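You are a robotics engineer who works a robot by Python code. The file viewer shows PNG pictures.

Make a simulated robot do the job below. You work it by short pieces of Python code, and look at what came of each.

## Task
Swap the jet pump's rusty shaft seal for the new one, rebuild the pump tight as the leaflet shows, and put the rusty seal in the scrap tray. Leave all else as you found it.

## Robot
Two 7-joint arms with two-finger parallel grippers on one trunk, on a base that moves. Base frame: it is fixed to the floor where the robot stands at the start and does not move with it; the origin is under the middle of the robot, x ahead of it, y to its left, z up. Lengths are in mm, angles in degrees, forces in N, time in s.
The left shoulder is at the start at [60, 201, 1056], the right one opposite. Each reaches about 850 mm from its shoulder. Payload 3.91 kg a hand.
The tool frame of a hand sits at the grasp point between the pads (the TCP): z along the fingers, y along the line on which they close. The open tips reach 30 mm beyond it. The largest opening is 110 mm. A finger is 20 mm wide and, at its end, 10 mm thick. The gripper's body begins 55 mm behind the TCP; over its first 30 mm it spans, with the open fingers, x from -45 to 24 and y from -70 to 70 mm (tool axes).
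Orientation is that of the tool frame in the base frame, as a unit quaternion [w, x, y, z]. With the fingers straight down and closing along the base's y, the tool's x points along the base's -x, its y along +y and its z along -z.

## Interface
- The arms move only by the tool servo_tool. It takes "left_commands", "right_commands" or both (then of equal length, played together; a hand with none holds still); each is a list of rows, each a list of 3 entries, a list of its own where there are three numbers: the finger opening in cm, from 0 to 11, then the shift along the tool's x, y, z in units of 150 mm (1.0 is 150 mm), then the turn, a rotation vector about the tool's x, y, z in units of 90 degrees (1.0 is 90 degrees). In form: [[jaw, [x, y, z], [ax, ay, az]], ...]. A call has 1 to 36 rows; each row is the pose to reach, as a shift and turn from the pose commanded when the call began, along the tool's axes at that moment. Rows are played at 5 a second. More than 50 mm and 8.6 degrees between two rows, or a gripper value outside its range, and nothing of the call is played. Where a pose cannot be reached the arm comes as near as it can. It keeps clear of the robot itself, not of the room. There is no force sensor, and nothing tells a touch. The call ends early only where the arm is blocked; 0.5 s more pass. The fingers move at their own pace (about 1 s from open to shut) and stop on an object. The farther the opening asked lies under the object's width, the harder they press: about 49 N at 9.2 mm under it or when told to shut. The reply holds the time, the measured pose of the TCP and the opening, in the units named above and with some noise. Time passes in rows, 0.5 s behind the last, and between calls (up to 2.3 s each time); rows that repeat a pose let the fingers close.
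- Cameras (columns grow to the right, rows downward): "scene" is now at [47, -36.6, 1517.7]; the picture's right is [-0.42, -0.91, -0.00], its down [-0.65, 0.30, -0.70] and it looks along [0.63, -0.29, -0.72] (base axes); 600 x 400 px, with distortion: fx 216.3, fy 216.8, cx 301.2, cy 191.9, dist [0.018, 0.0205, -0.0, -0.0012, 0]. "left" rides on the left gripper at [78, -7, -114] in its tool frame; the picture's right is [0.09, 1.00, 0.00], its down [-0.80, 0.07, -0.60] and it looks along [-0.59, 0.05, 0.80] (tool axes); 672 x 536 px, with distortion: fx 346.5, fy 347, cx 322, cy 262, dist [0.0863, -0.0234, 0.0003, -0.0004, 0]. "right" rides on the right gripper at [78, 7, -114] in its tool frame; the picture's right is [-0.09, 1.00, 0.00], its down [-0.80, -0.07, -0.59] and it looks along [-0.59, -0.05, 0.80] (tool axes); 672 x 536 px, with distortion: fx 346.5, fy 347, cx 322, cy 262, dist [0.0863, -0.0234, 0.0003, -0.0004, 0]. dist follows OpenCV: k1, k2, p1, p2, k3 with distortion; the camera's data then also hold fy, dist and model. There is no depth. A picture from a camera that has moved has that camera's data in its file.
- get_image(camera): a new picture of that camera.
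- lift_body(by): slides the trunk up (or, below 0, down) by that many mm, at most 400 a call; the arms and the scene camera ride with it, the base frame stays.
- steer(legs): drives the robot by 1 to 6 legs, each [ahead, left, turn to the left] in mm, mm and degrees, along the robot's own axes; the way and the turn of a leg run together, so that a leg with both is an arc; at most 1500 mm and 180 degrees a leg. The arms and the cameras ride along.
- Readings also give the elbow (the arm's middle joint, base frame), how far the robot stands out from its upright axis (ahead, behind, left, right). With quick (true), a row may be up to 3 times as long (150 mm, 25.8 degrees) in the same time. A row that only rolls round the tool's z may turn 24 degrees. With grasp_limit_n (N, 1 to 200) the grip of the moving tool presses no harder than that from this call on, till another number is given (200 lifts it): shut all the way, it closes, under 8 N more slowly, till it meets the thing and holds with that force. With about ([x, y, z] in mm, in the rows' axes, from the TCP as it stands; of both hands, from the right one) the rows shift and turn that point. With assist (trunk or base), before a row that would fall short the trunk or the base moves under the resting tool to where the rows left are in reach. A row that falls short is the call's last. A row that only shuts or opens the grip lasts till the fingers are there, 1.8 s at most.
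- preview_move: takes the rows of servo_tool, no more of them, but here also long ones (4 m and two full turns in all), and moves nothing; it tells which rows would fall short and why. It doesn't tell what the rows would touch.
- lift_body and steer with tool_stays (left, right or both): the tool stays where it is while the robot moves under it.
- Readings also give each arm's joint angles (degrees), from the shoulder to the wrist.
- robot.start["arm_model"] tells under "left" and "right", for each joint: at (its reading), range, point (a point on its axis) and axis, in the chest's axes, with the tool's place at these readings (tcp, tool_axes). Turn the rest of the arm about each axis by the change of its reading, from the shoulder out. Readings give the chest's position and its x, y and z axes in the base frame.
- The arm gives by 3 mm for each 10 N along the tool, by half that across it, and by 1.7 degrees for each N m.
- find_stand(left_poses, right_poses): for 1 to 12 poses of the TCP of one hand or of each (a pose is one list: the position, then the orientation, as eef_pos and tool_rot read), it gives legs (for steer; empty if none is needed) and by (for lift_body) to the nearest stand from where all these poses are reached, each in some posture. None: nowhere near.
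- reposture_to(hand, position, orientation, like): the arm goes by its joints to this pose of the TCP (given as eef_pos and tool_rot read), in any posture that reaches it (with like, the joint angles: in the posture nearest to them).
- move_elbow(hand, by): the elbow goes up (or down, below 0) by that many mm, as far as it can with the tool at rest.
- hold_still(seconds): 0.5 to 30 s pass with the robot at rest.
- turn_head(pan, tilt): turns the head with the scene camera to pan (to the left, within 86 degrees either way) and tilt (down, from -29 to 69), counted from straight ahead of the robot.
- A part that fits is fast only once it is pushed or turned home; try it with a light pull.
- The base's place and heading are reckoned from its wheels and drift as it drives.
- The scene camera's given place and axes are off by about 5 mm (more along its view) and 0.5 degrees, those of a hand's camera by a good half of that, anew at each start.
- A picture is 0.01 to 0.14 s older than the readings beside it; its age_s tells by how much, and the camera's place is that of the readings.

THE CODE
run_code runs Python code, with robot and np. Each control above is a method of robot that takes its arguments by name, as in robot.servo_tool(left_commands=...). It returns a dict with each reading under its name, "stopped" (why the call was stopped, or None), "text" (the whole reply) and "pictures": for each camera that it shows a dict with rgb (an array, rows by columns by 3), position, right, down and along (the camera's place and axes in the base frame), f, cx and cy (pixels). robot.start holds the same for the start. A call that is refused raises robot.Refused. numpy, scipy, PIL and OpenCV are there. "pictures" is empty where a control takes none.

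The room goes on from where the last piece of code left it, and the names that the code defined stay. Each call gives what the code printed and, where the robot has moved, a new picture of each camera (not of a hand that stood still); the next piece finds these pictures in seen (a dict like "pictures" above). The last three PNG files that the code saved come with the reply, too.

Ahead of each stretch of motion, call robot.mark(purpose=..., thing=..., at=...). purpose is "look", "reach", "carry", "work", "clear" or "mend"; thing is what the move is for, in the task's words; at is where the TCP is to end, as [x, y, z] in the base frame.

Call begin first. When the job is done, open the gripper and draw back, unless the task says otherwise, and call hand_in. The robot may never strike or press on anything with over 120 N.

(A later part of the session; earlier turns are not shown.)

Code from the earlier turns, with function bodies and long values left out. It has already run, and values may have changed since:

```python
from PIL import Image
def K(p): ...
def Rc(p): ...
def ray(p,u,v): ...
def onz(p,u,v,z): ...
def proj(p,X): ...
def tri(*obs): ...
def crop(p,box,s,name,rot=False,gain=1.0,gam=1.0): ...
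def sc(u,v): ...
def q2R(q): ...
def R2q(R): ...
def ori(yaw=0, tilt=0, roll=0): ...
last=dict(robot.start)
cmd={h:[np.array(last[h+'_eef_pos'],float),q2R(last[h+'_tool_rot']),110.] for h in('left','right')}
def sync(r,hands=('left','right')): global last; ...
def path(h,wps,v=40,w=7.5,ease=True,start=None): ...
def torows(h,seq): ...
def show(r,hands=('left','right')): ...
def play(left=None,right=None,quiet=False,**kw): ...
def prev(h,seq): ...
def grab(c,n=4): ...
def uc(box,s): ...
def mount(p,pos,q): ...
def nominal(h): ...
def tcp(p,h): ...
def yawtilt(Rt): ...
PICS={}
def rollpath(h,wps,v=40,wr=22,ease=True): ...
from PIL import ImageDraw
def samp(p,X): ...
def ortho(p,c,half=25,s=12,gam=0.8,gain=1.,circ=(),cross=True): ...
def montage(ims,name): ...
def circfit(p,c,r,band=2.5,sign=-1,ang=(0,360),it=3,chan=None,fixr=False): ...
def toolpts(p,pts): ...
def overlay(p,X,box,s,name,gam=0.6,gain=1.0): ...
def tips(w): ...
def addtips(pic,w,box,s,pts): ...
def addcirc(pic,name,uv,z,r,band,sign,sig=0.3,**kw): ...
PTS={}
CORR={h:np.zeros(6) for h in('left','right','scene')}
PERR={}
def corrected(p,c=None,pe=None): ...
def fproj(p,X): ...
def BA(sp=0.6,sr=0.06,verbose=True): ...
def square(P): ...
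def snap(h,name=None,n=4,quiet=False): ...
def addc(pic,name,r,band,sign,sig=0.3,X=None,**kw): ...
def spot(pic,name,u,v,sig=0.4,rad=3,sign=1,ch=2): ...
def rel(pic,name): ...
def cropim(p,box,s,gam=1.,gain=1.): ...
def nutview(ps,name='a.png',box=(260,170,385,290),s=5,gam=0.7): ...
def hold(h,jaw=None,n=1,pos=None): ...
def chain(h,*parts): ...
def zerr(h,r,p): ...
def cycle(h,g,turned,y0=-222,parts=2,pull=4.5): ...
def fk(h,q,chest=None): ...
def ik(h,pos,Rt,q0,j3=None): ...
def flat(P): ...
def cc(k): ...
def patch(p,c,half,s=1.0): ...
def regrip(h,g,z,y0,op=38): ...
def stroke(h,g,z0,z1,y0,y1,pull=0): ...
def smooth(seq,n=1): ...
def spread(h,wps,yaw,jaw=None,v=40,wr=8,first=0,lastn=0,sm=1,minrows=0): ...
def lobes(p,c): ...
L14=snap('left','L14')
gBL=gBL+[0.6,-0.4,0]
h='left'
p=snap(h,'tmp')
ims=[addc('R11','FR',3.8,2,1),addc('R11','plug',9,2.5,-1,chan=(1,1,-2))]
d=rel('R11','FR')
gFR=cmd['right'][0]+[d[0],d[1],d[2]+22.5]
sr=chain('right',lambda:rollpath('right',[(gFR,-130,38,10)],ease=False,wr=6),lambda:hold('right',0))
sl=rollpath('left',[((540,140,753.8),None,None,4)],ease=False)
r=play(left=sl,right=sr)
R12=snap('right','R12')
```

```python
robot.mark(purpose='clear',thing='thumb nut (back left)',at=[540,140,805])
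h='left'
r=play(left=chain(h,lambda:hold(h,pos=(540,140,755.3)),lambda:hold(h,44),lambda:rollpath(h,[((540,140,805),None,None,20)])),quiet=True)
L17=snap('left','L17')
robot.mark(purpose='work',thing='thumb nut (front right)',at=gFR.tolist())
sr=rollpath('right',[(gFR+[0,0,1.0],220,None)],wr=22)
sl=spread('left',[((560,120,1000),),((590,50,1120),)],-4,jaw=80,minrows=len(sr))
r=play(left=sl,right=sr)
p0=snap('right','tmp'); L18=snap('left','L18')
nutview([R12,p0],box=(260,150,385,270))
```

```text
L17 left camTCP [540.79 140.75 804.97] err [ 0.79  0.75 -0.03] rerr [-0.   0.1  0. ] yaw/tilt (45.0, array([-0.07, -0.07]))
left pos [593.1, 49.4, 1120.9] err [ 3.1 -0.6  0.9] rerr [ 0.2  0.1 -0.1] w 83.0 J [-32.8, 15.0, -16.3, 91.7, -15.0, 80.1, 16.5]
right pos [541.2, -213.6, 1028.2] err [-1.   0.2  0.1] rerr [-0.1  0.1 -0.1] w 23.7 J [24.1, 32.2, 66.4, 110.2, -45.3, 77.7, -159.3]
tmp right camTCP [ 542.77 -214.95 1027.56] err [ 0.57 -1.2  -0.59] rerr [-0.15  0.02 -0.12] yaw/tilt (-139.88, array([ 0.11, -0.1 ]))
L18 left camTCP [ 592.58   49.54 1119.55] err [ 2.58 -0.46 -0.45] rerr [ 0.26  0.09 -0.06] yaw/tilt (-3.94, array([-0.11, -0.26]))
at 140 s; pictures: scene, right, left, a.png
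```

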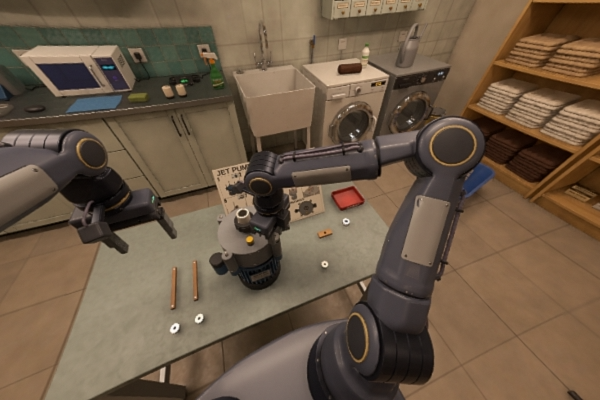

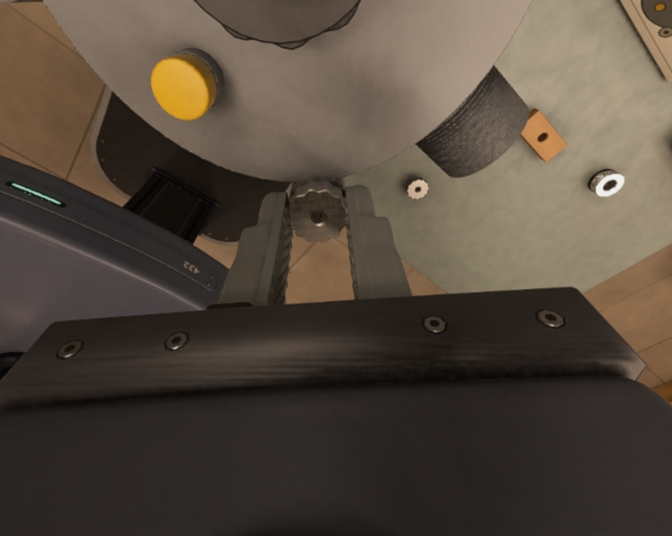

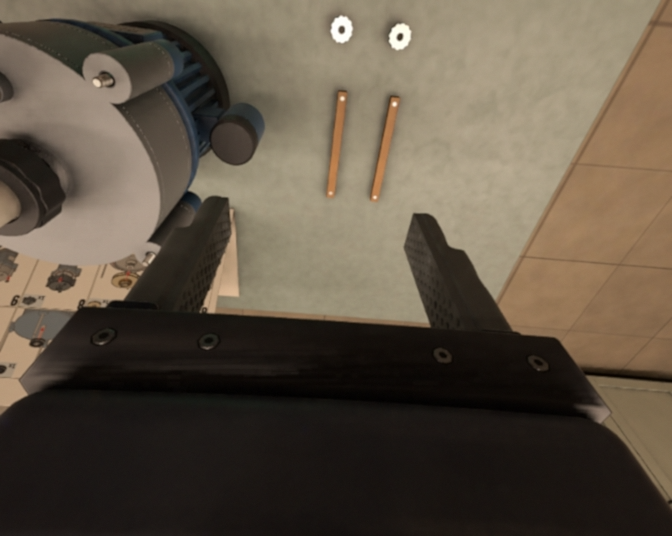

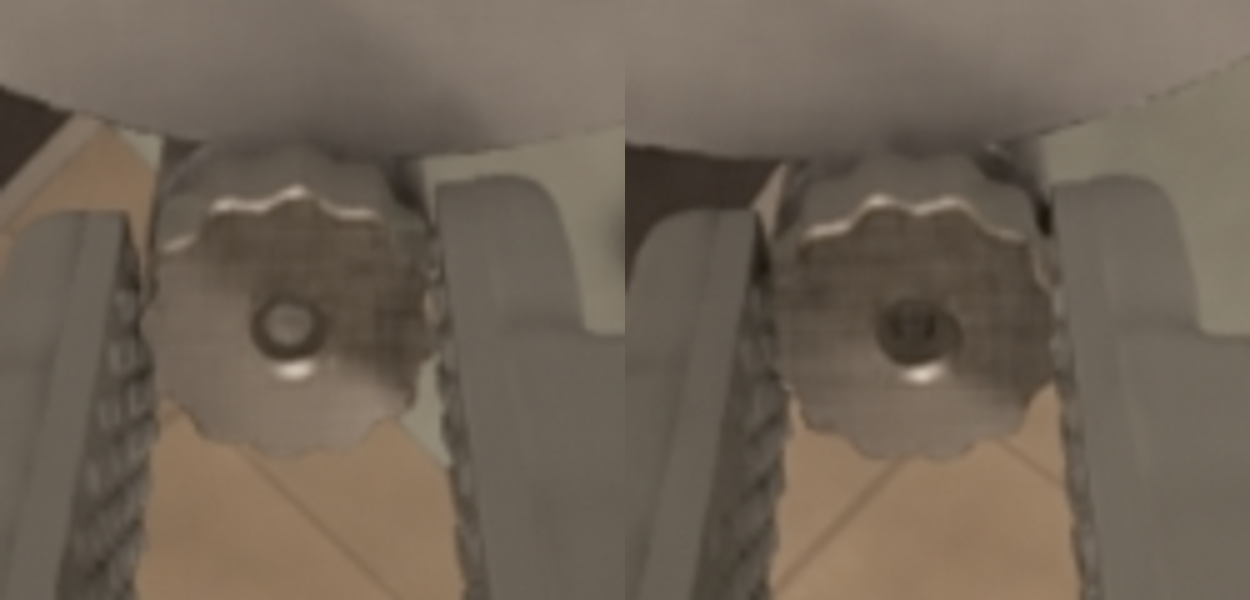

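```python
h='right'
r,p1,ez=stroke(h,gFR,0.5,1.3,-50,220)
r,p2,ez=stroke(h,gFR,1.3,2.0,-50,220)
r,p3,ez=stroke(h,gFR,2.0,2.7,-80,160,pull=5.5)
nutview([p1,p2,p3],box=(260,150,385,270))
```

```text
stroke -50 220 w 24.3 24.0 J7 91.5 -159.8 [542.4, -213.5, 1027.5] [ 541.5 -213.9 1028.3] ez -0.7 yawerr [ 0.   0.2 -0.2] None
stroke -50 220 w 23.9 23.9 J7 91.3 -159.9 [542.5, -213.4, 1027.8] [ 542.3 -213.9 1029.1] ez -0.9 yawerr [-0.   0.2  0. ] None
stroke -80 160 w 25.3 25.3 J7 120.1 -107.1 [542.6, -213.8, 1033.9] [ 542.  -213.7 1035. ] ez -1.1 yawerr [ 0.1 -0.1  0.1] None
at 163 s; pictures: scene, right, left, a.png
```

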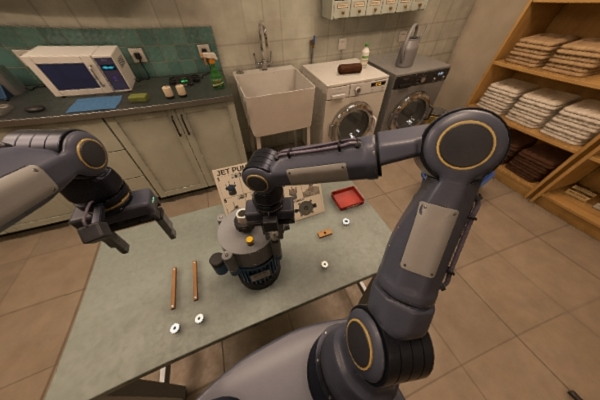

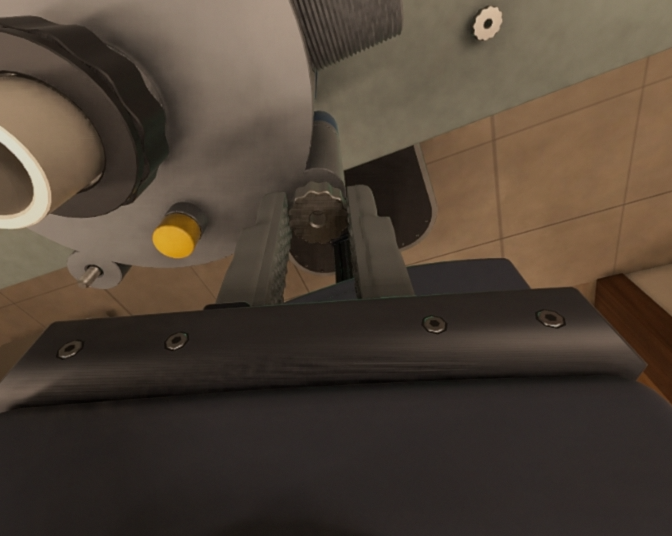

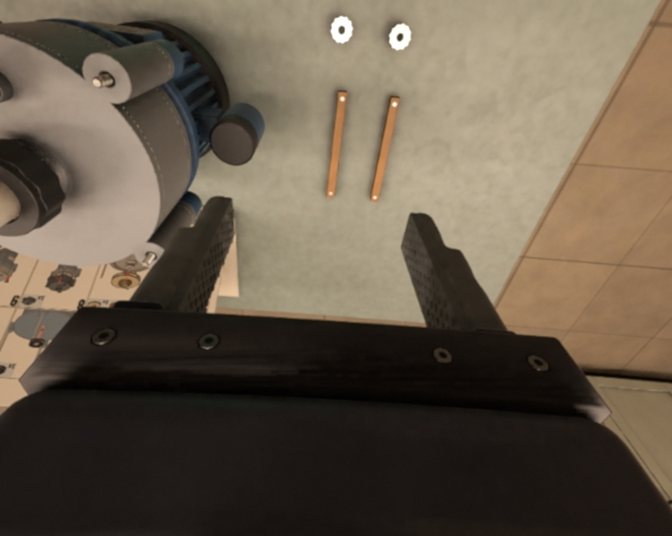

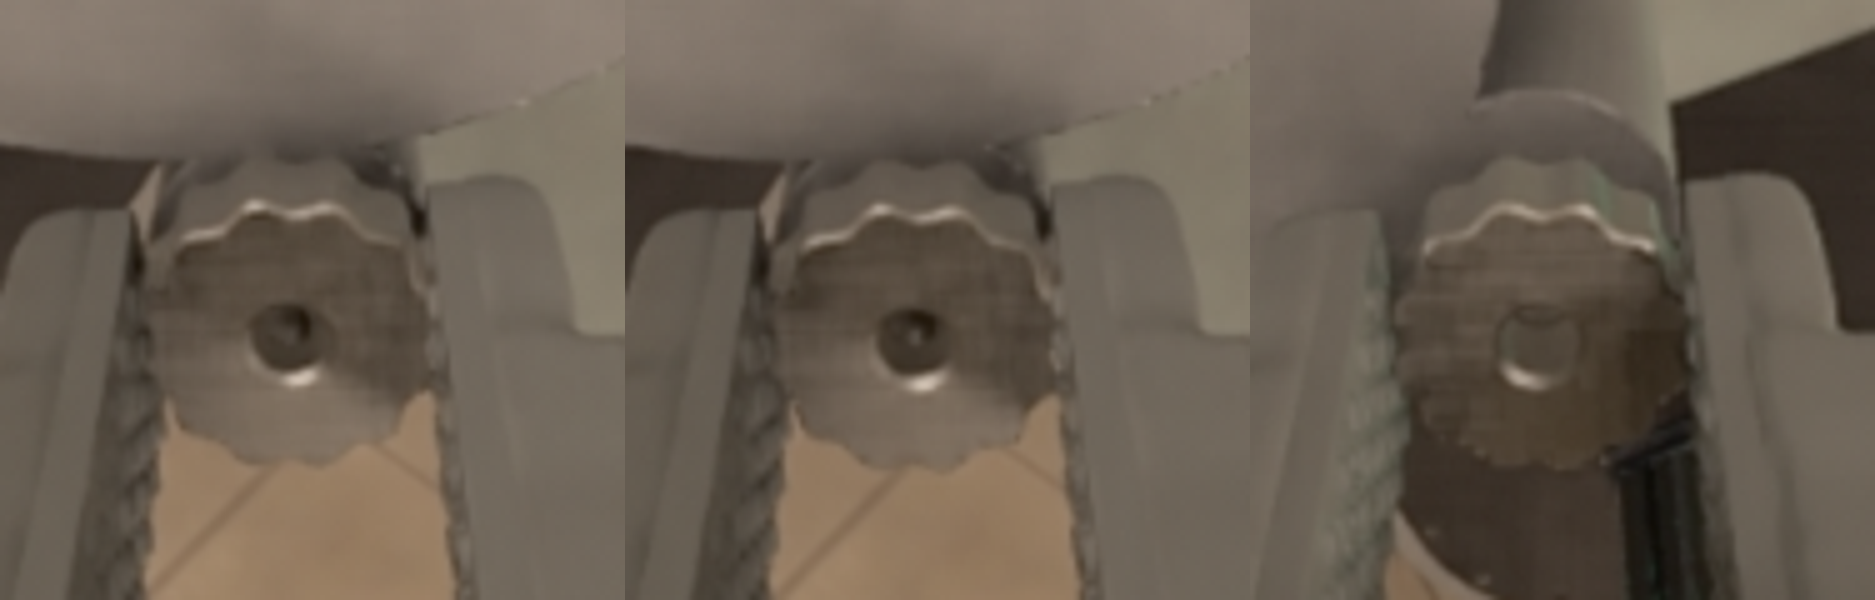

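```python
robot.mark(purpose='carry',thing='thumb nut (front right)',at=[515,-450,755])
sr=spread('right',[(gFR+[0,0,28],12),((535,-330,1055),),((518,-440,980),),((515,-450,790),),((515,-450,762),18)],60,first=2,lastn=1)
sl=chain('left',lambda:hold('left',n=6),lambda:spread('left',[((611,-152,1105),25)],-4.3))
print(len(sl),len(sr))
r=play(left=sl,right=sr)
L19=snap('left','L19');R13=snap('right','R13')
crop(L19,(150,0,500,320),3.5,'a.png',gam=0.7)
```

```text
16 16
left pos [612.2, -154.1, 1104.7] err [ 1.2 -2.1 -0.3] rerr [-0.  -0.1  0.1] w 79.8 J [-45.1, 37.2, -9.2, 74.4, -10.5, 81.0, 35.8]
right pos [514.2, -450.6, 760.8] err [-0.8 -0.6 -1.2] rerr [-0.1 -0.1 -0. ] w 25.3 J [31.6, 40.6, 3.4, 119.4, -64.5, 21.8, -28.4]
L19 left camTCP [ 611.47 -154.23 1105.32] err [ 0.47 -2.23  0.32] rerr [ 0.06 -0.1   0.11] yaw/tilt (-4.41, array([ 0.09, -0.07]))
R13 right camTCP [ 514.34 -451.9   762.1 ] err [-0.66 -1.9   0.1 ] rerr [-0.02 -0.   -0.04] yaw/tilt (60.04, array([-0.01,  0.01]))
at 167 s; pictures: scene, right, left, a.png
```

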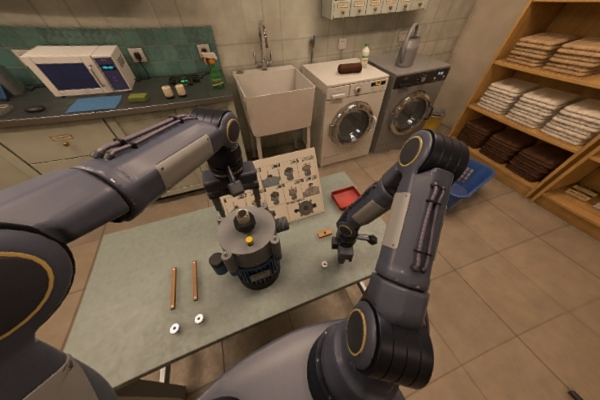

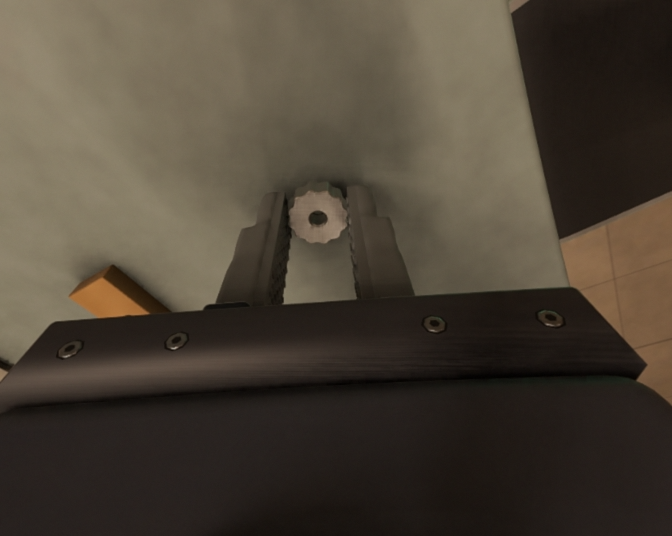

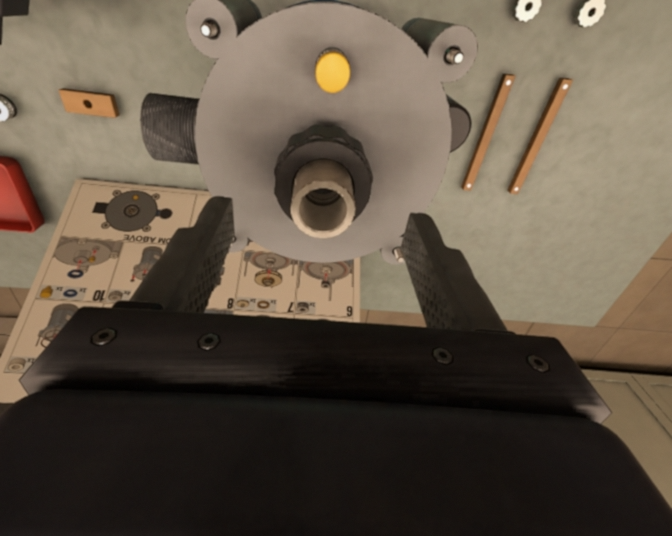

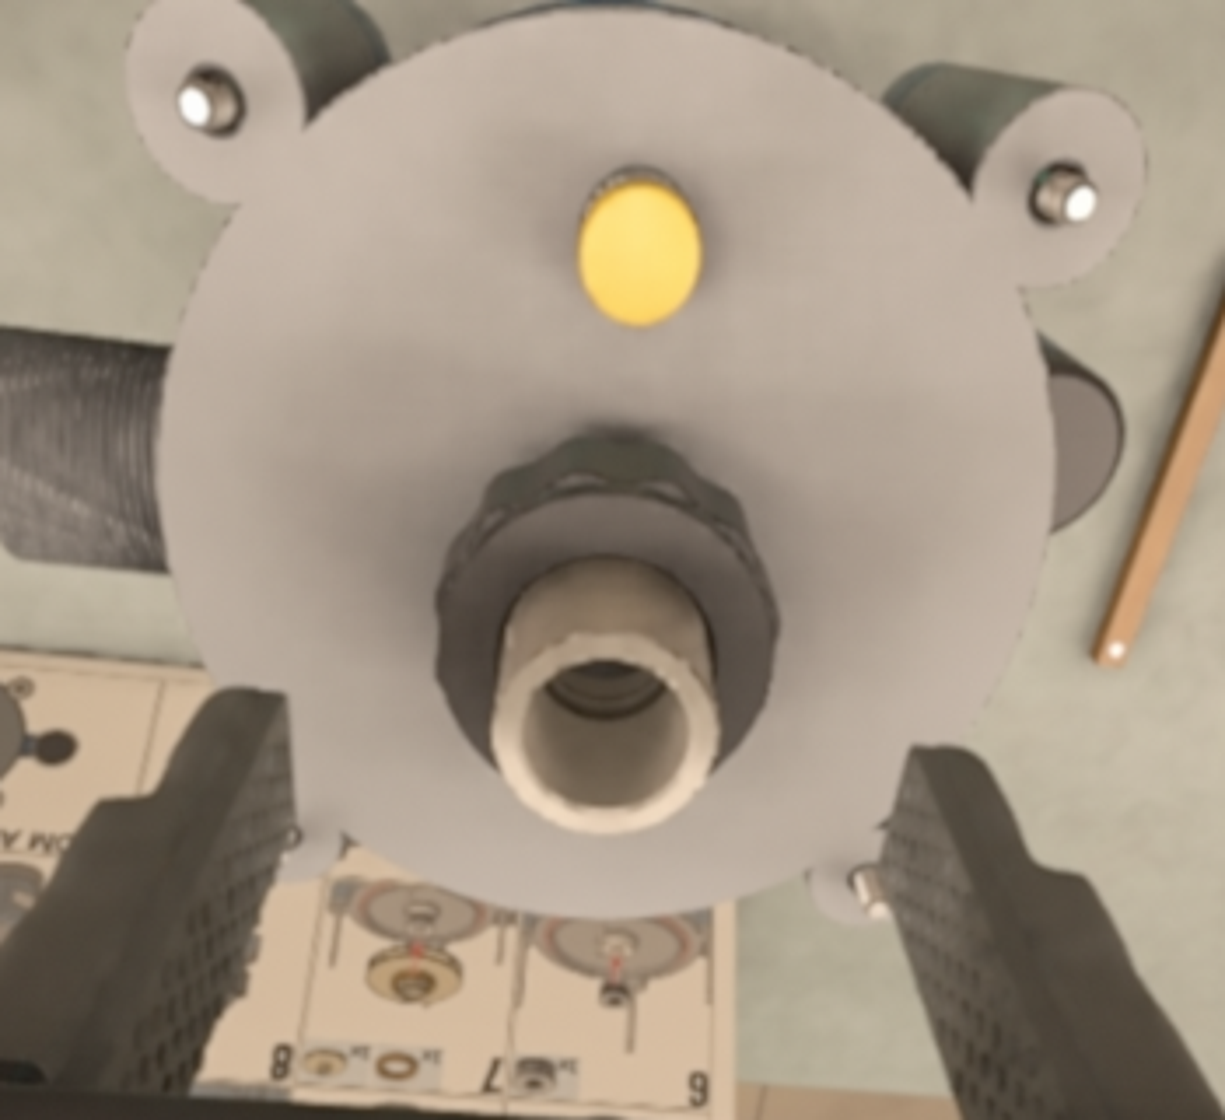

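```python
addc('L19','tail',16.5,2.5,-1);addc('L19','plug',9,2.5,-1,chan=(1,1,-2))
for k,u,v in(('rod1n',508,82),('rod2n',565,86),('rod1f',468,185),('rod2f',516,189)): spot('L19',k,u,v)
spot('L19','block',87,103,sign=-1,ch=0,rad=4,sig=0.6)
BA(sp=1.0,sr=0.1,verbose=False); print(rel('L19','tail'),PTS['tail'],PERR['L19'])
AX=PTS['tail'][:2].copy()
c=cc('L19')
for z in(990,992,994): print('casing',z,circfit(c,[*AX,z],80,4,0))
for z in(1025,1030,1035): print('union',z,circfit(c,[*AX,z],27,2.5,0))
montage([ortho(c,[*AX,1030],45,8,0.5,circ=[27]),ortho(cc('R4'),[*AX,1030],45,8,0.5,circ=[27])],'a.png')
def vplane(p,c,half=(60,60),s=8,gam=0.6):
    """side view on the vertical plane through c that faces the camera"""
    d=np.array(c)-p['position']; d[2]=0; d/=np.linalg.norm(d); e=np.array([d[1],-d[0],0])
    a=(np.arange(int(2*half[0]*s))+.5)/s-half[0]; b=half[1]-(np.arange(int(2*half[1]*s))+.5)/s
    X=np.array(c)+a[None,:,None]*e+b[:,None,None]*np.array([0,0,1.])
    im=Image.fromarray((np.clip(samp(p,X)/255,0,1)**gam*255).astype(np.uint8)); dr=ImageDraw.Draw(im)
    for z in range(int(np.ceil((c[2]-half[1])/10))*10,int(c[2]+half[1]),10):
        y=(c[2]+half[1]-z)*s; dr.line([(0,y),(12,y)],fill='red'); dr.line([(half[0]*s-5,y),(half[0]*s+5,y)],fill='red'); dr.text((14,y-5),str(z),fill='red')
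    return im
montage([vplane(cc('R4'),[*AX,1020],(50,60),7),vplane(cc('L14') if 'L14' in PERR else corrected(L14),[*AX,1020],(50,60),7)],'b.png')
```

```text
L19 tail [ 614.13 -153.09 1058.11] 16.45 0.18
L19 plug [ 558.89 -148.77 1011.6 ] 9.04 0.03
L19 rod1n 507.95 82.27
L19 rod2n 564.86 86.29
L19 rod1f 468.5 185.18
L19 rod2f 515.96 188.63
L19 block 87.58 103.77
[  2.46079313   1.13946151 -46.90550144] [ 613.22034921 -153.10766086 1058.20820503] [-0.65661786 -0.0983445  -0.20865912  0.04578732  0.00582989  0.10306887]
casing 990 (array([ 613.27922384, -153.04823415,  990.        ]), np.float64(82.93268426508172), 0.16957490070527115)
casing 992 (array([ 612.53864595, -153.05149187,  992.        ]), np.float64(82.1999638376577), 0.1711825209293778)
casing 994 (array([ 611.79696183, -153.06571781,  994.        ]), np.float64(81.47596050699087), 0.16488728215055914)
union 1025 (array([ 616.59804035, -153.072142  , 1025.        ]), np.float64(28.344446164689924), 0.16770419755381738)
union 1030 (array([ 614.40028086, -153.02306524, 1030.        ]), np.float64(27.714697543506492), 0.20226116270058725)
union 1035 (array([ 612.12388468, -153.06962184, 1035.        ]), np.float64(26.98762607613226), 0.1705451818671424)
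at 167 s; pictures: a.png, b.png
```

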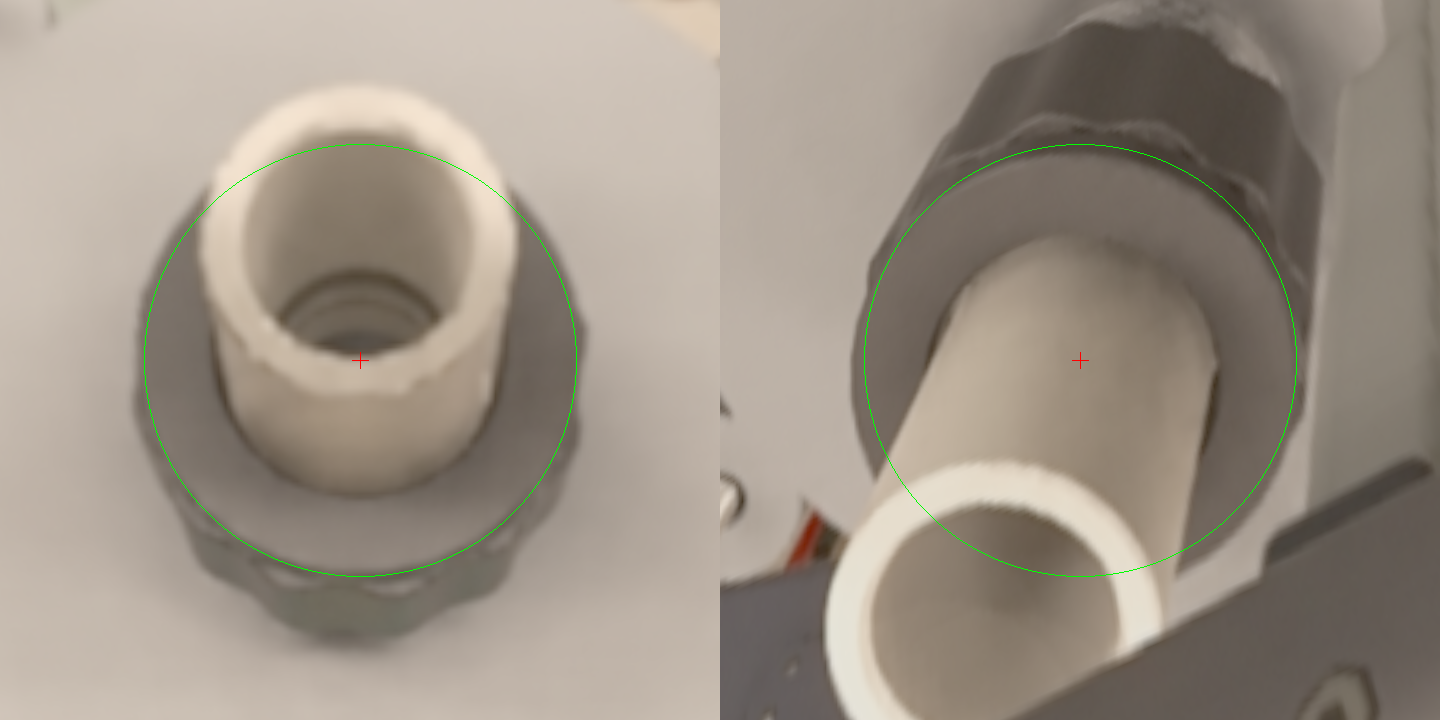

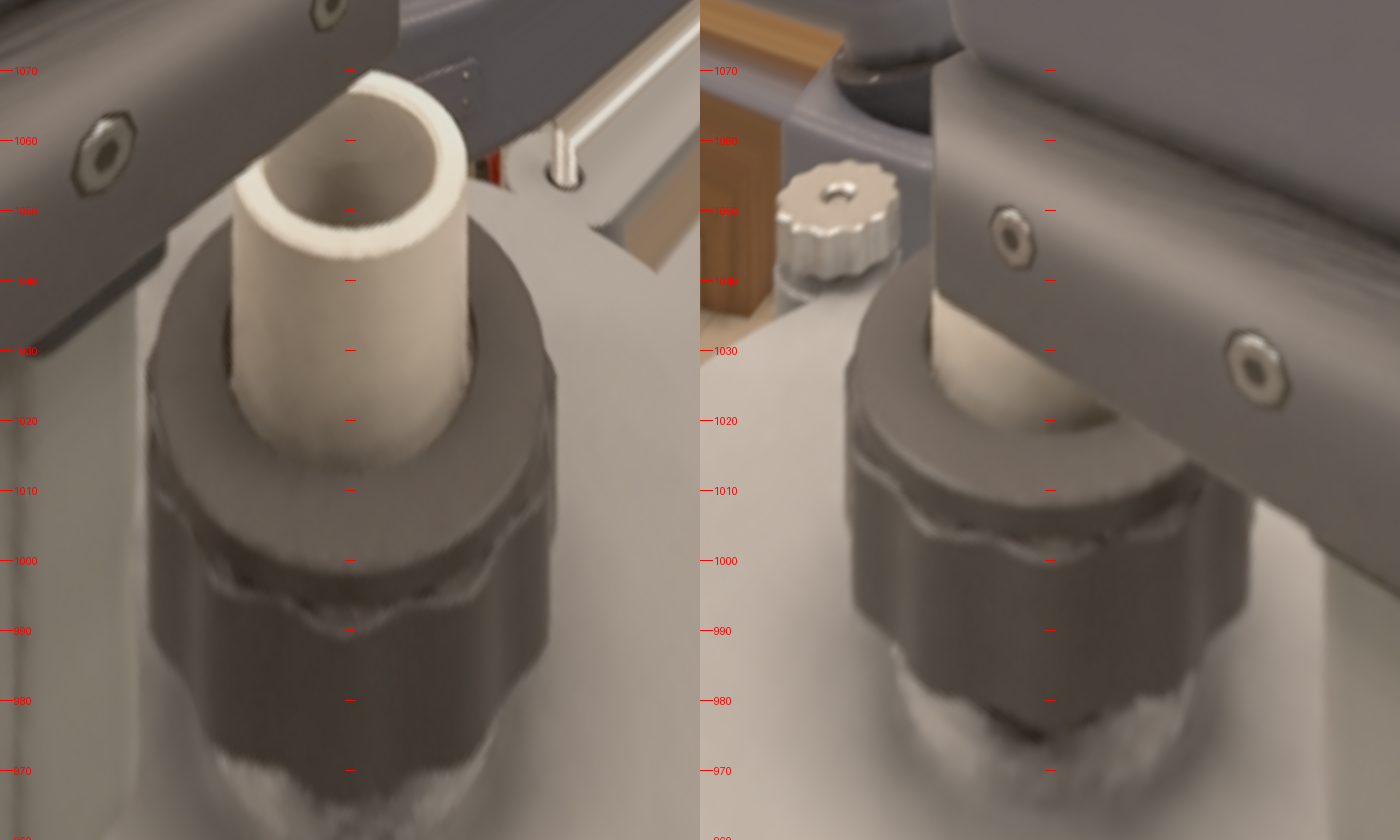

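```python
d=rel('L19','tail'); gC=cmd['left'][0]+[d[0],d[1],d[2]-25]
print(gC)
robot.mark(purpose='reach',thing='pump casing',at=gC.tolist())
sl=chain('left',lambda:spread('left',[(gC+[0,0,30],20),(gC,12)],10.7,jaw=72,sm=0),lambda:hold('left',0))
sr=rollpath('right',[((515,-450,753.8),None,None,4)],ease=False)
r=play(left=sl,right=sr)
L20=snap('left','L20');R14=snap('right','R14')
```

```text
[ 613.46079313 -150.86053849 1033.09449856]
left pos [615.1, -152.5, 1031.8] err [ 1.6 -1.6 -1.3] rerr [ 0.  -0.3  0.1] w 56.4 J [-45.1, 40.6, -12.8, 83.0, -8.9, 68.6, 49.4]
right pos [515.3, -450.1, 754.4] err [ 0.3 -0.1  0.6] rerr [-0.1 -0.1 -0. ] w 25.3 J [32.1, 42.0, 3.5, 118.9, -67.0, 21.4, -26.3]
L20 left camTCP [ 614.97 -152.15 1033.15] err [ 1.51 -1.29  0.06] rerr [-0.   -0.19  0.09] yaw/tilt (10.61, array([0.18, 0.04]))
R14 right camTCP [ 514.6  -450.47  753.97] err [-0.4  -0.47  0.17] rerr [-0.11  0.01 -0.01] yaw/tilt (60.01, array([-0.1 ,  0.04]))
at 170 s; pictures: scene, right, left
```

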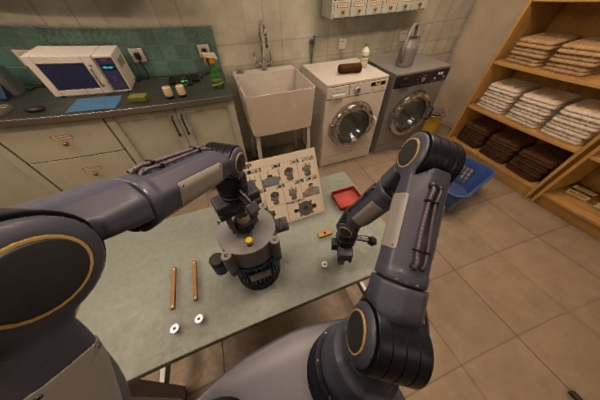

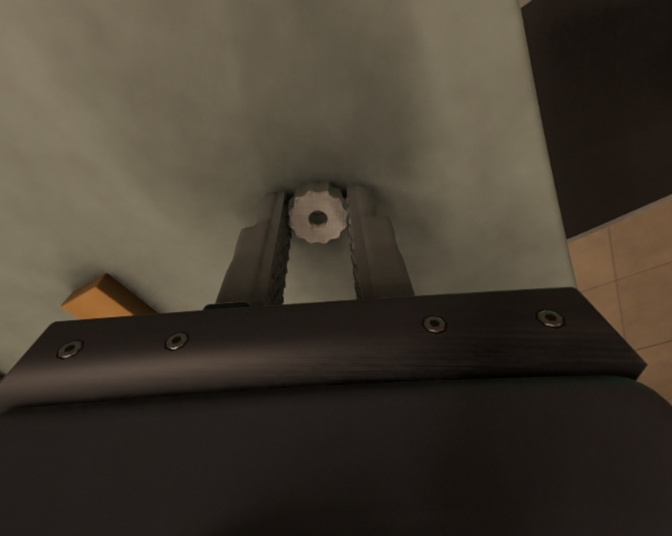

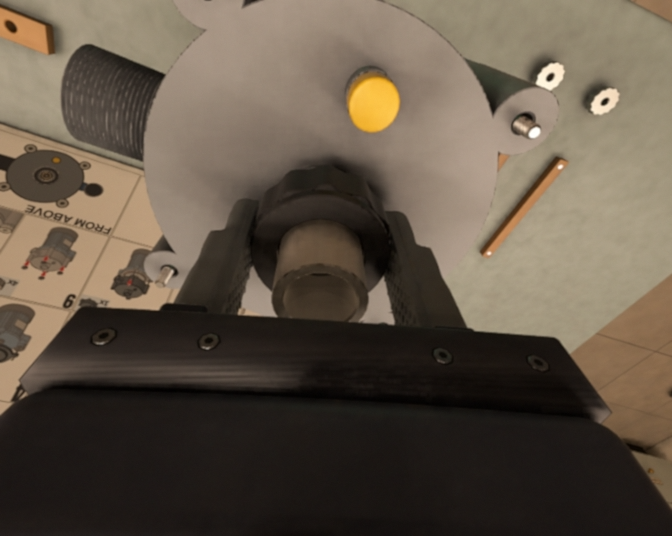

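```python
robot.mark(purpose='clear',thing='thumb nut (front right)',at=[515,-450,805])
h='right'
r=play(right=chain(h,lambda:hold(h,pos=(515,-450,753.3)),lambda:hold(h,44),lambda:rollpath(h,[((515,-450,805),None,None,20)])),quiet=True)
R15=snap('right','R15')
robot.mark(purpose='work',thing='pump casing',at=(gC+[0,0,14]).tolist())
sr=smooth(path('right',[((560,-420,980),ori(75,18),70),((600,-350,1070),ori(85,35),90)]))
sl=rollpath('left',[(gC+[0,0,14],None,None,14/len(sr))],ease=False)
r=play(left=sl,right=sr)
L21=snap('left','L21');R16=snap('right','R16')
```

```text
R15 right camTCP [ 514.56 -450.7   805.79] err [-0.44 -0.7   0.79] rerr [-0.09 -0.07 -0.06] yaw/tilt (60.06, array([-0.04,  0.11]))
left pos [616.1, -152.1, 1042.8] err [ 2.6 -1.2 -4.3] rerr [ 0.  -0.2  0.1] w 56.4 J [-45.3, 40.0, -12.8, 81.9, -8.9, 70.4, 49.3]
right pos [600.3, -349.6, 1069.3] err [ 0.3  0.4 -0.7] rerr [-0.1  0.1 -0.2] w 90.5 J [53.1, 18.6, 51.2, 96.9, 0.3, 69.1, -89.7]
L21 left camTCP [ 614.09 -152.21 1043.31] err [ 0.63 -1.34 -3.79] rerr [-0.04 -0.15  0.1 ] yaw/tilt (10.6, array([0.14, 0.07]))
R16 right camTCP [ 601.46 -350.37 1068.31] err [ 1.46 -0.37 -1.69] rerr [ 0.03  0.2  -0.03] yaw/tilt (85.04, array([ 2.88, 32.57]))
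at 174 s; pictures: scene, right, left
```

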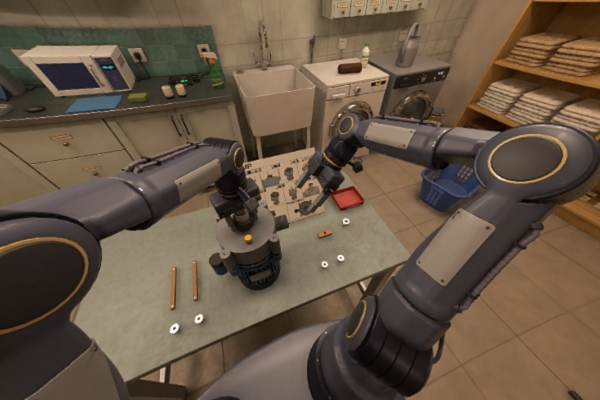

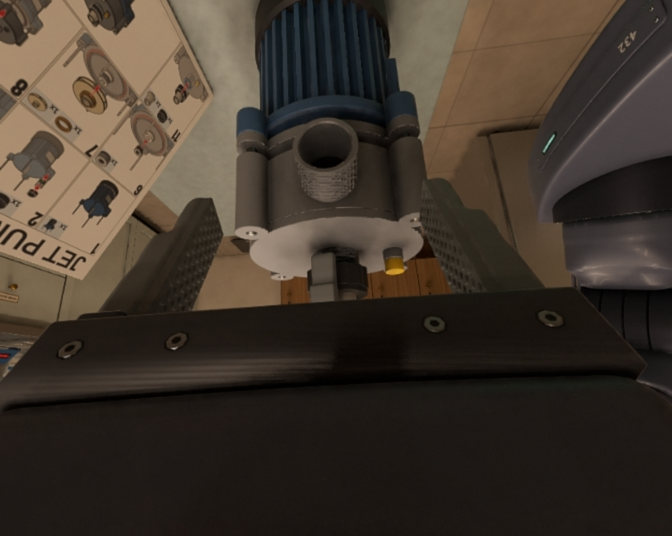

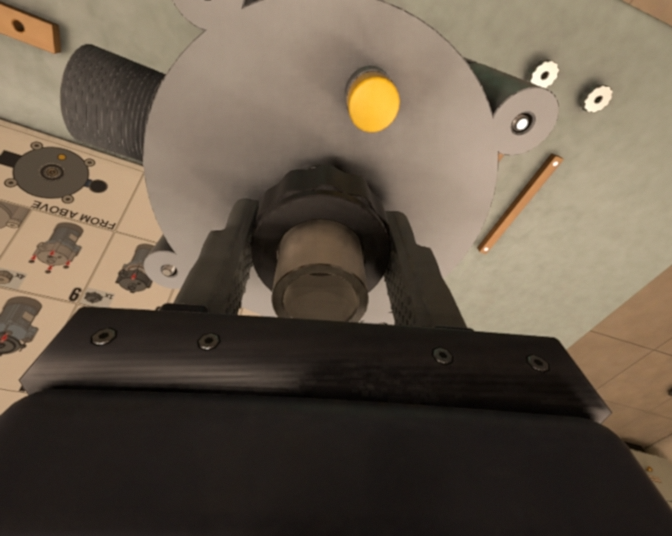

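```python
robot.mark(purpose='carry',thing='pump casing',at=(gC+[0,0,100]).tolist())
r=play(left=rollpath('left',[(gC+[0,0,100],None,None,9)]))
L22=snap('left','L22');R17=snap('right','R17')
montage([cropim(R16,(220,60,450,300),4,0.55).rotate(180),cropim(R17,(220,60,450,300),4,0.55).rotate(180)],'a.png')
```

```text
left pos [614.2, -150.5, 1132.5] err [ 0.7  0.4 -0.6] rerr [-0.1 -0.4  0. ] w 56.4 J [-47.3, 36.8, -12.4, 70.2, -8.9, 85.7, 49.0]
L22 left camTCP [ 613.22 -149.87 1133.39] err [-0.24  0.99  0.3 ] rerr [-0.2  -0.27 -0.04] yaw/tilt (10.74, array([0.23, 0.24]))
R17 right camTCP [ 600.9  -350.15 1067.84] err [ 0.9  -0.15 -2.16] rerr [-0.05  0.18  0.03] yaw/tilt (84.96, array([ 2.81, 32.59]))
at 177 s; pictures: scene, left, a.png
```

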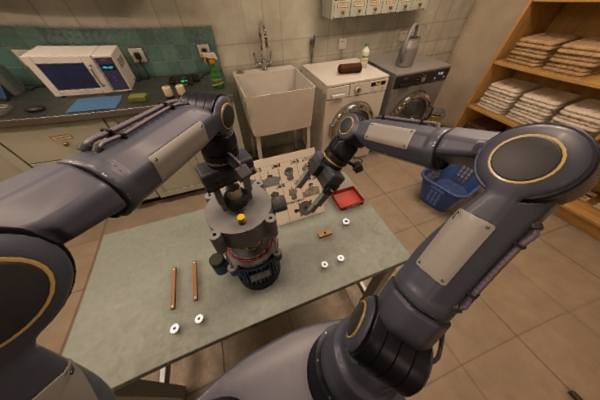

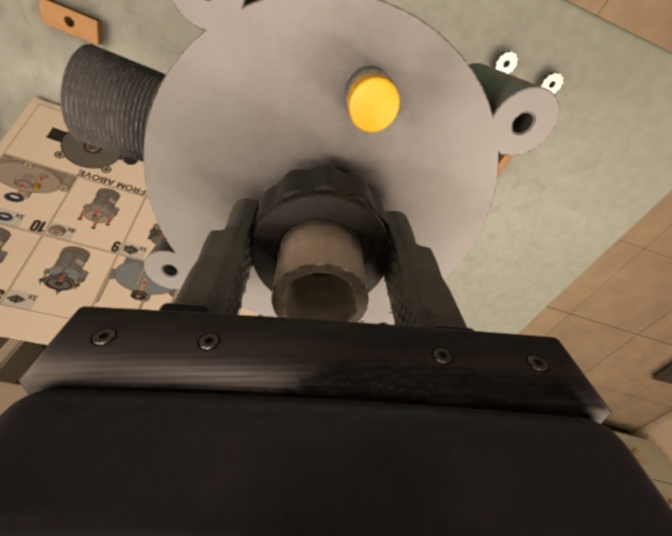

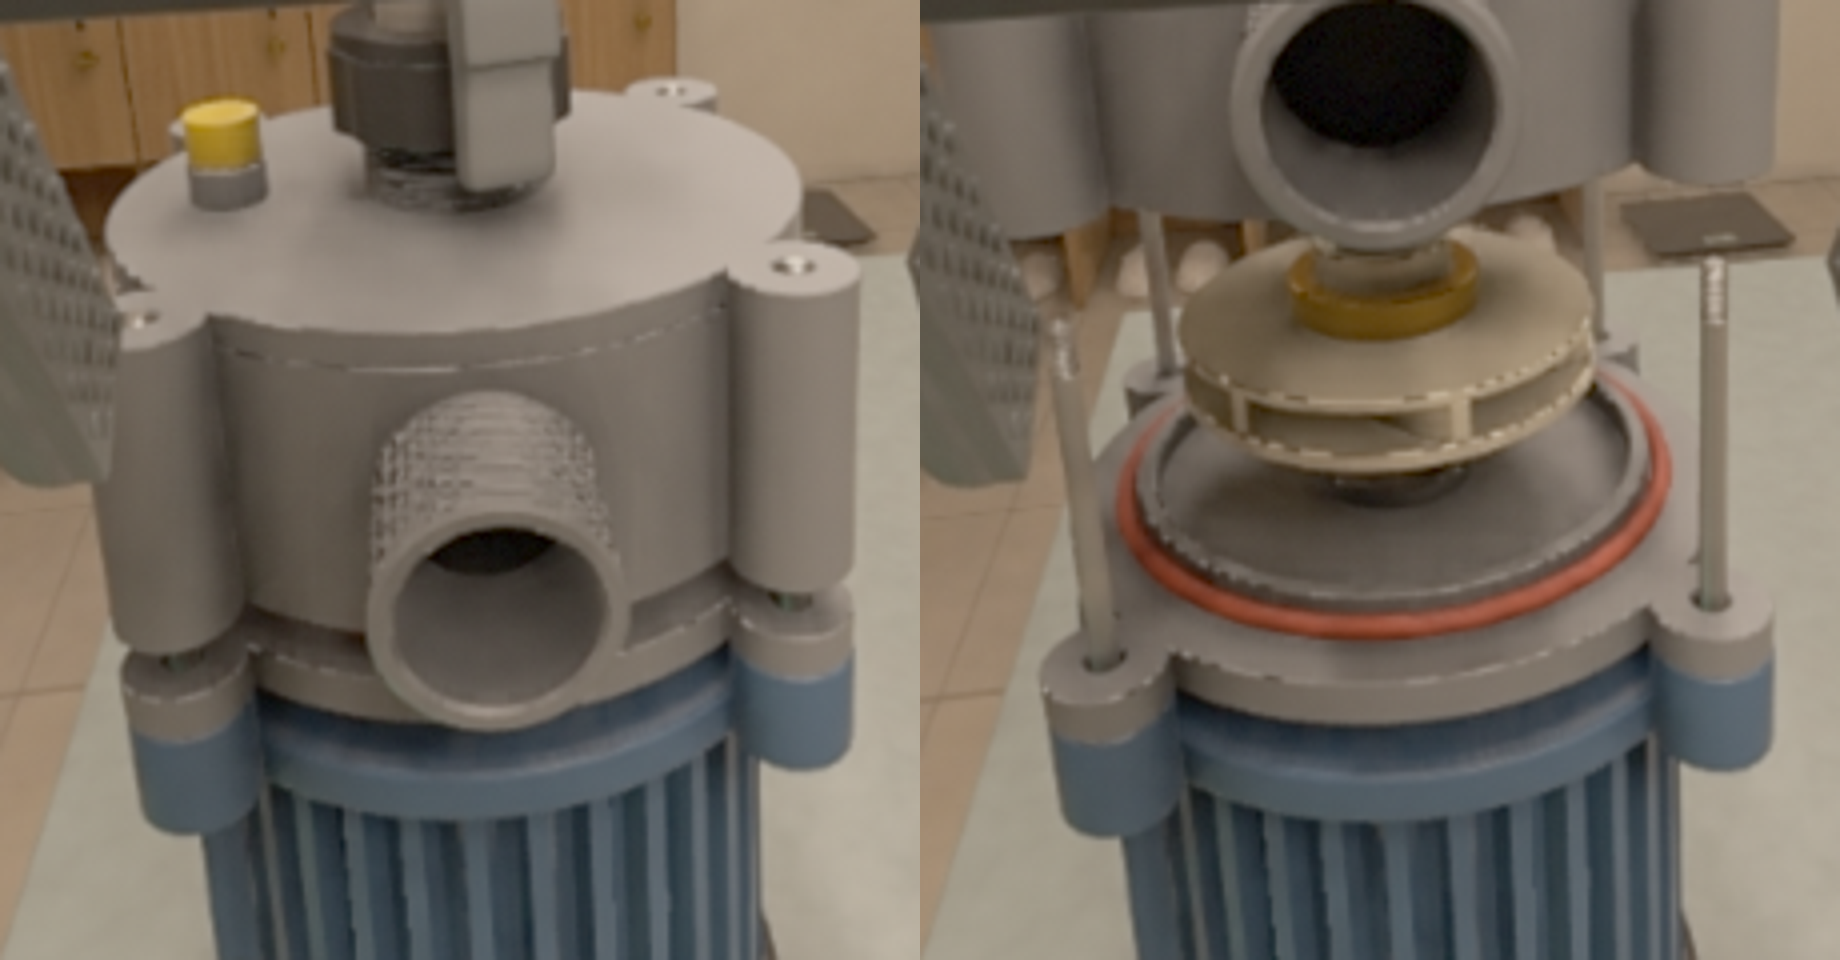

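```python
CAS=dict(cmd=[cmd['left'][0].copy(),cmd['left'][1]],J=last['left_joint angles'])
robot.mark(purpose='carry',thing='pump casing',at=[610,125,1110])
r=play(left=spread('left',[(gC+[0,60,108],25),((610,60,1138),30),((610,125,1110),25)],10.7))
L23=snap('left','L23');R18=snap('right','R18')
crop(R18,(220,90,440,260),6,'a.png',rot=True,gam=0.55)
```

```text
left pos [610.3, 125.3, 1108.7] err [ 0.3  0.3 -1.3] rerr [-0.1 -0.2  0. ] w 56.4 J [-25.3, 14.2, -21.1, 90.3, -15.4, 78.3, 19.0]
L23 left camTCP [ 609.65  125.2  1108.21] err [-0.35  0.2  -1.79] rerr [-0.03 -0.15 -0.03] yaw/tilt (10.73, array([0.15, 0.06]))
R18 right camTCP [ 601.14 -348.44 1068.8 ] err [ 1.14  1.56 -1.2 ] rerr [ 0.04  0.16 -0.08] yaw/tilt (85.1, array([ 2.9, 32.6]))
at 180 s; pictures: scene, left, a.png
```

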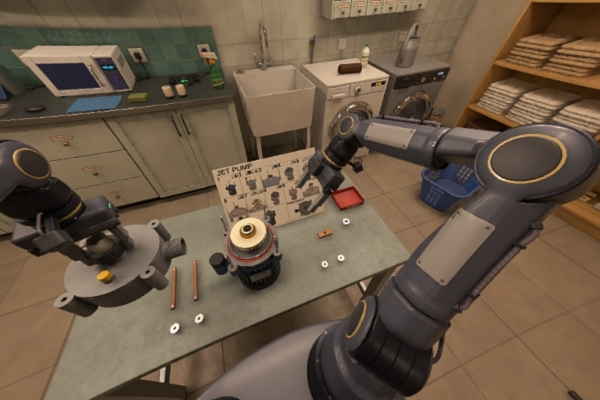

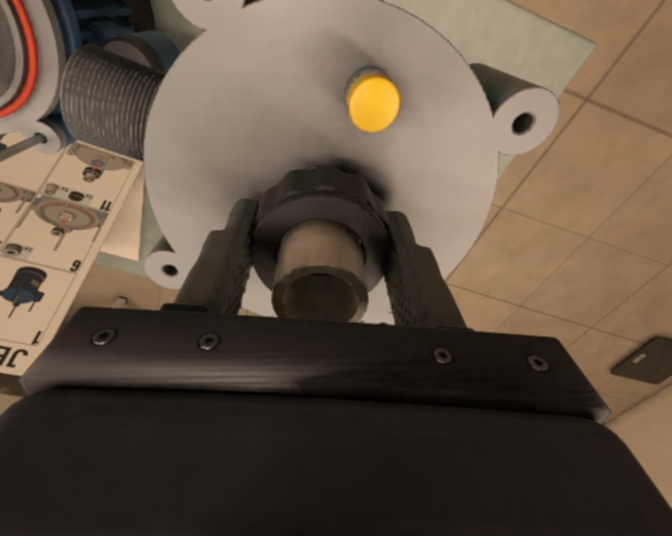

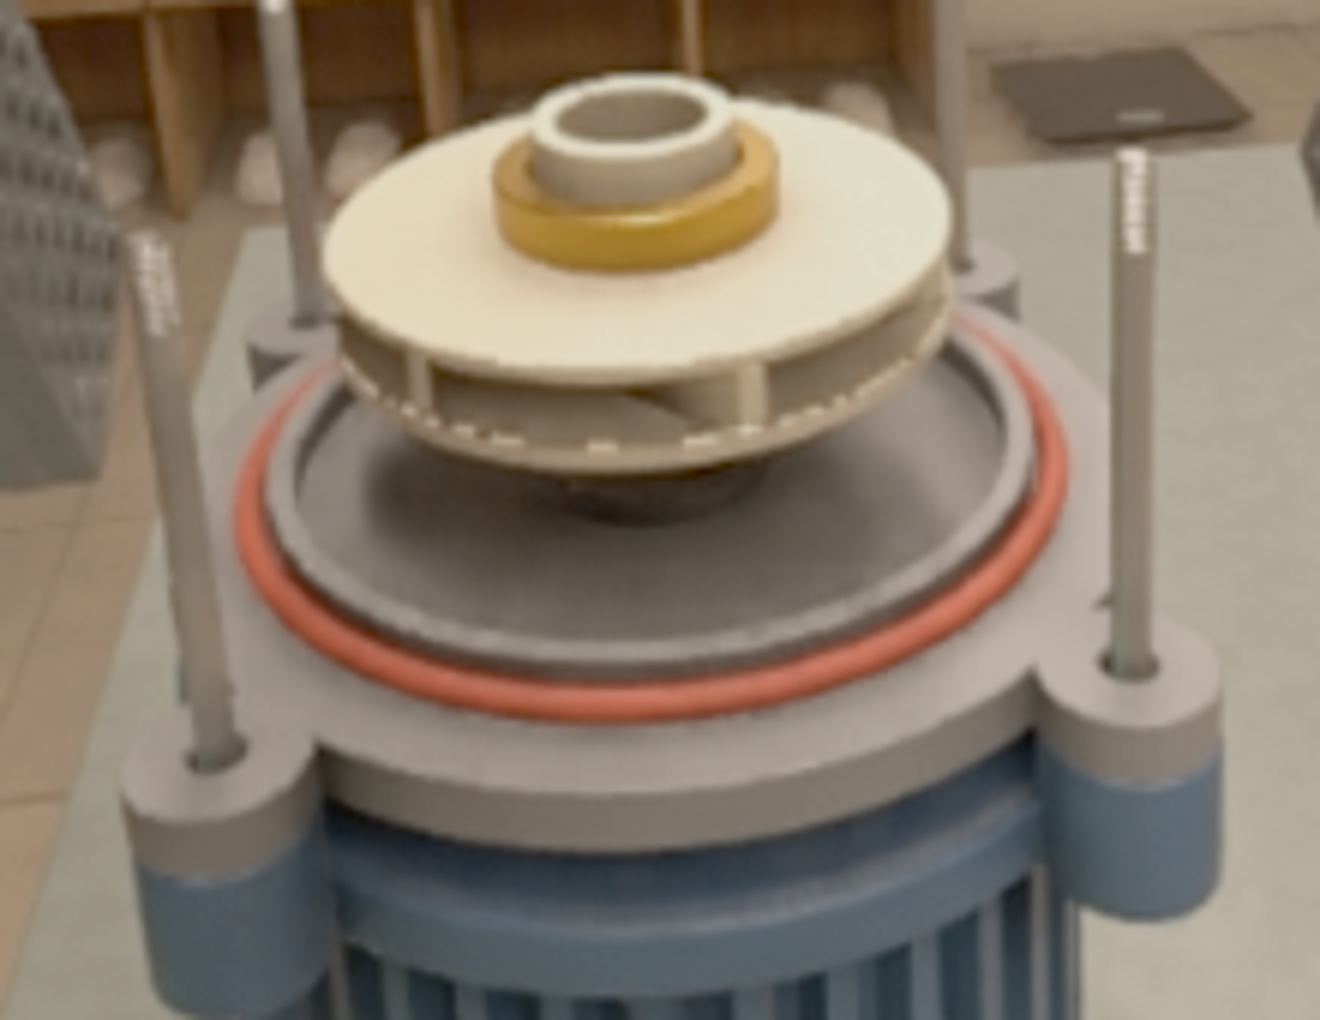

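```python
def ucr(box,s): return lambda x,y:(box[2]-x/s-0.5,box[3]-y/s-0.5)
def axfit(p,z,r,band=2.5,sign=0,ang=(0,360),ax=None,chan=None):
    """circle about the pump axis: returns z, r and the sideways offset"""
    ax=AX if ax is None else ax
    for i in range(4):
        c,r,e=circfit(p,[*ax,z],r,band,sign,ang=ang,chan=chan); o=np.array(p['position']); dv=c-o; u=dv[:2]/np.linalg.norm(dv[:2])
        t=((ax-o[:2])@u)/np.linalg.norm(dv[:2]); X=o+dv*t; z=X[2]; r*=t; band=max(1.5,band*.8)
    return round(z,1),round(r,2),(X[:2]-ax).round(2),round(e,2)
f=ucr((220,90,440,260),6)
PICS['R18']=R18
for k,xy in dict(sFR=(148,237),sBR=(1133,153)).items(): print(k,onz(corrected(R18),*f(*xy),1002.3))
c=corrected(R18)
def zon(p,u,v,ax=None):
    ax=AX if ax is None else ax; o,d=ray(p,u,v); t=((ax-o[:2])@d[:2])/(d[:2]@d[:2]); return o+d*t
for n,xy in dict(neck=(633,116),ring=(636,168),disc=(637,232),lip=(650,465)).items(): print(n,zon(c,*f(*xy)).round(1))
z=zon(c,*f(633,116))[2]
print('neck',axfit(c,z,15,2,1),axfit(c,z,19,2,0))
print('ring',axfit(c,zon(c,*f(636,168))[2],26,2.5,0,chan=(1,0,-1)))
print('disc',axfit(c,zon(c,*f(637,232))[2],56,4,-1))
print('oring',axfit(c,922,75,3,-1,chan=(2,-1,-1)))
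vplane(c,[*AX,955],(90,60),7).save('a.png')
```

```text
sFR [ 542.85765311 -211.8376515  1002.3       ]
sBR [ 674.65946242 -220.76007853 1002.3       ]
neck [ 613.4 -153.1  987.9]
ring [ 613.3 -153.1  978.6]
disc [ 612.8 -153.1  966.9]
lip [ 612.3 -153.   922.4]
neck (np.float64(988.0), np.float64(12.43), array([ 0.03, -0.  ]), 0.3) (np.float64(988.1), np.float64(17.39), array([-0.09,  0.01]), 0.34)
ring (np.float64(981.5), np.float64(22.58), array([ 0.07, -0.01]), 0.45)
disc (np.float64(970.1), np.float64(52.06), array([-0.03,  0.  ]), 0.2)
oring (np.float64(926.2), np.float64(71.52), array([-0.33,  0.03]), 0.31)
at 180 s; pictures: a.png
```

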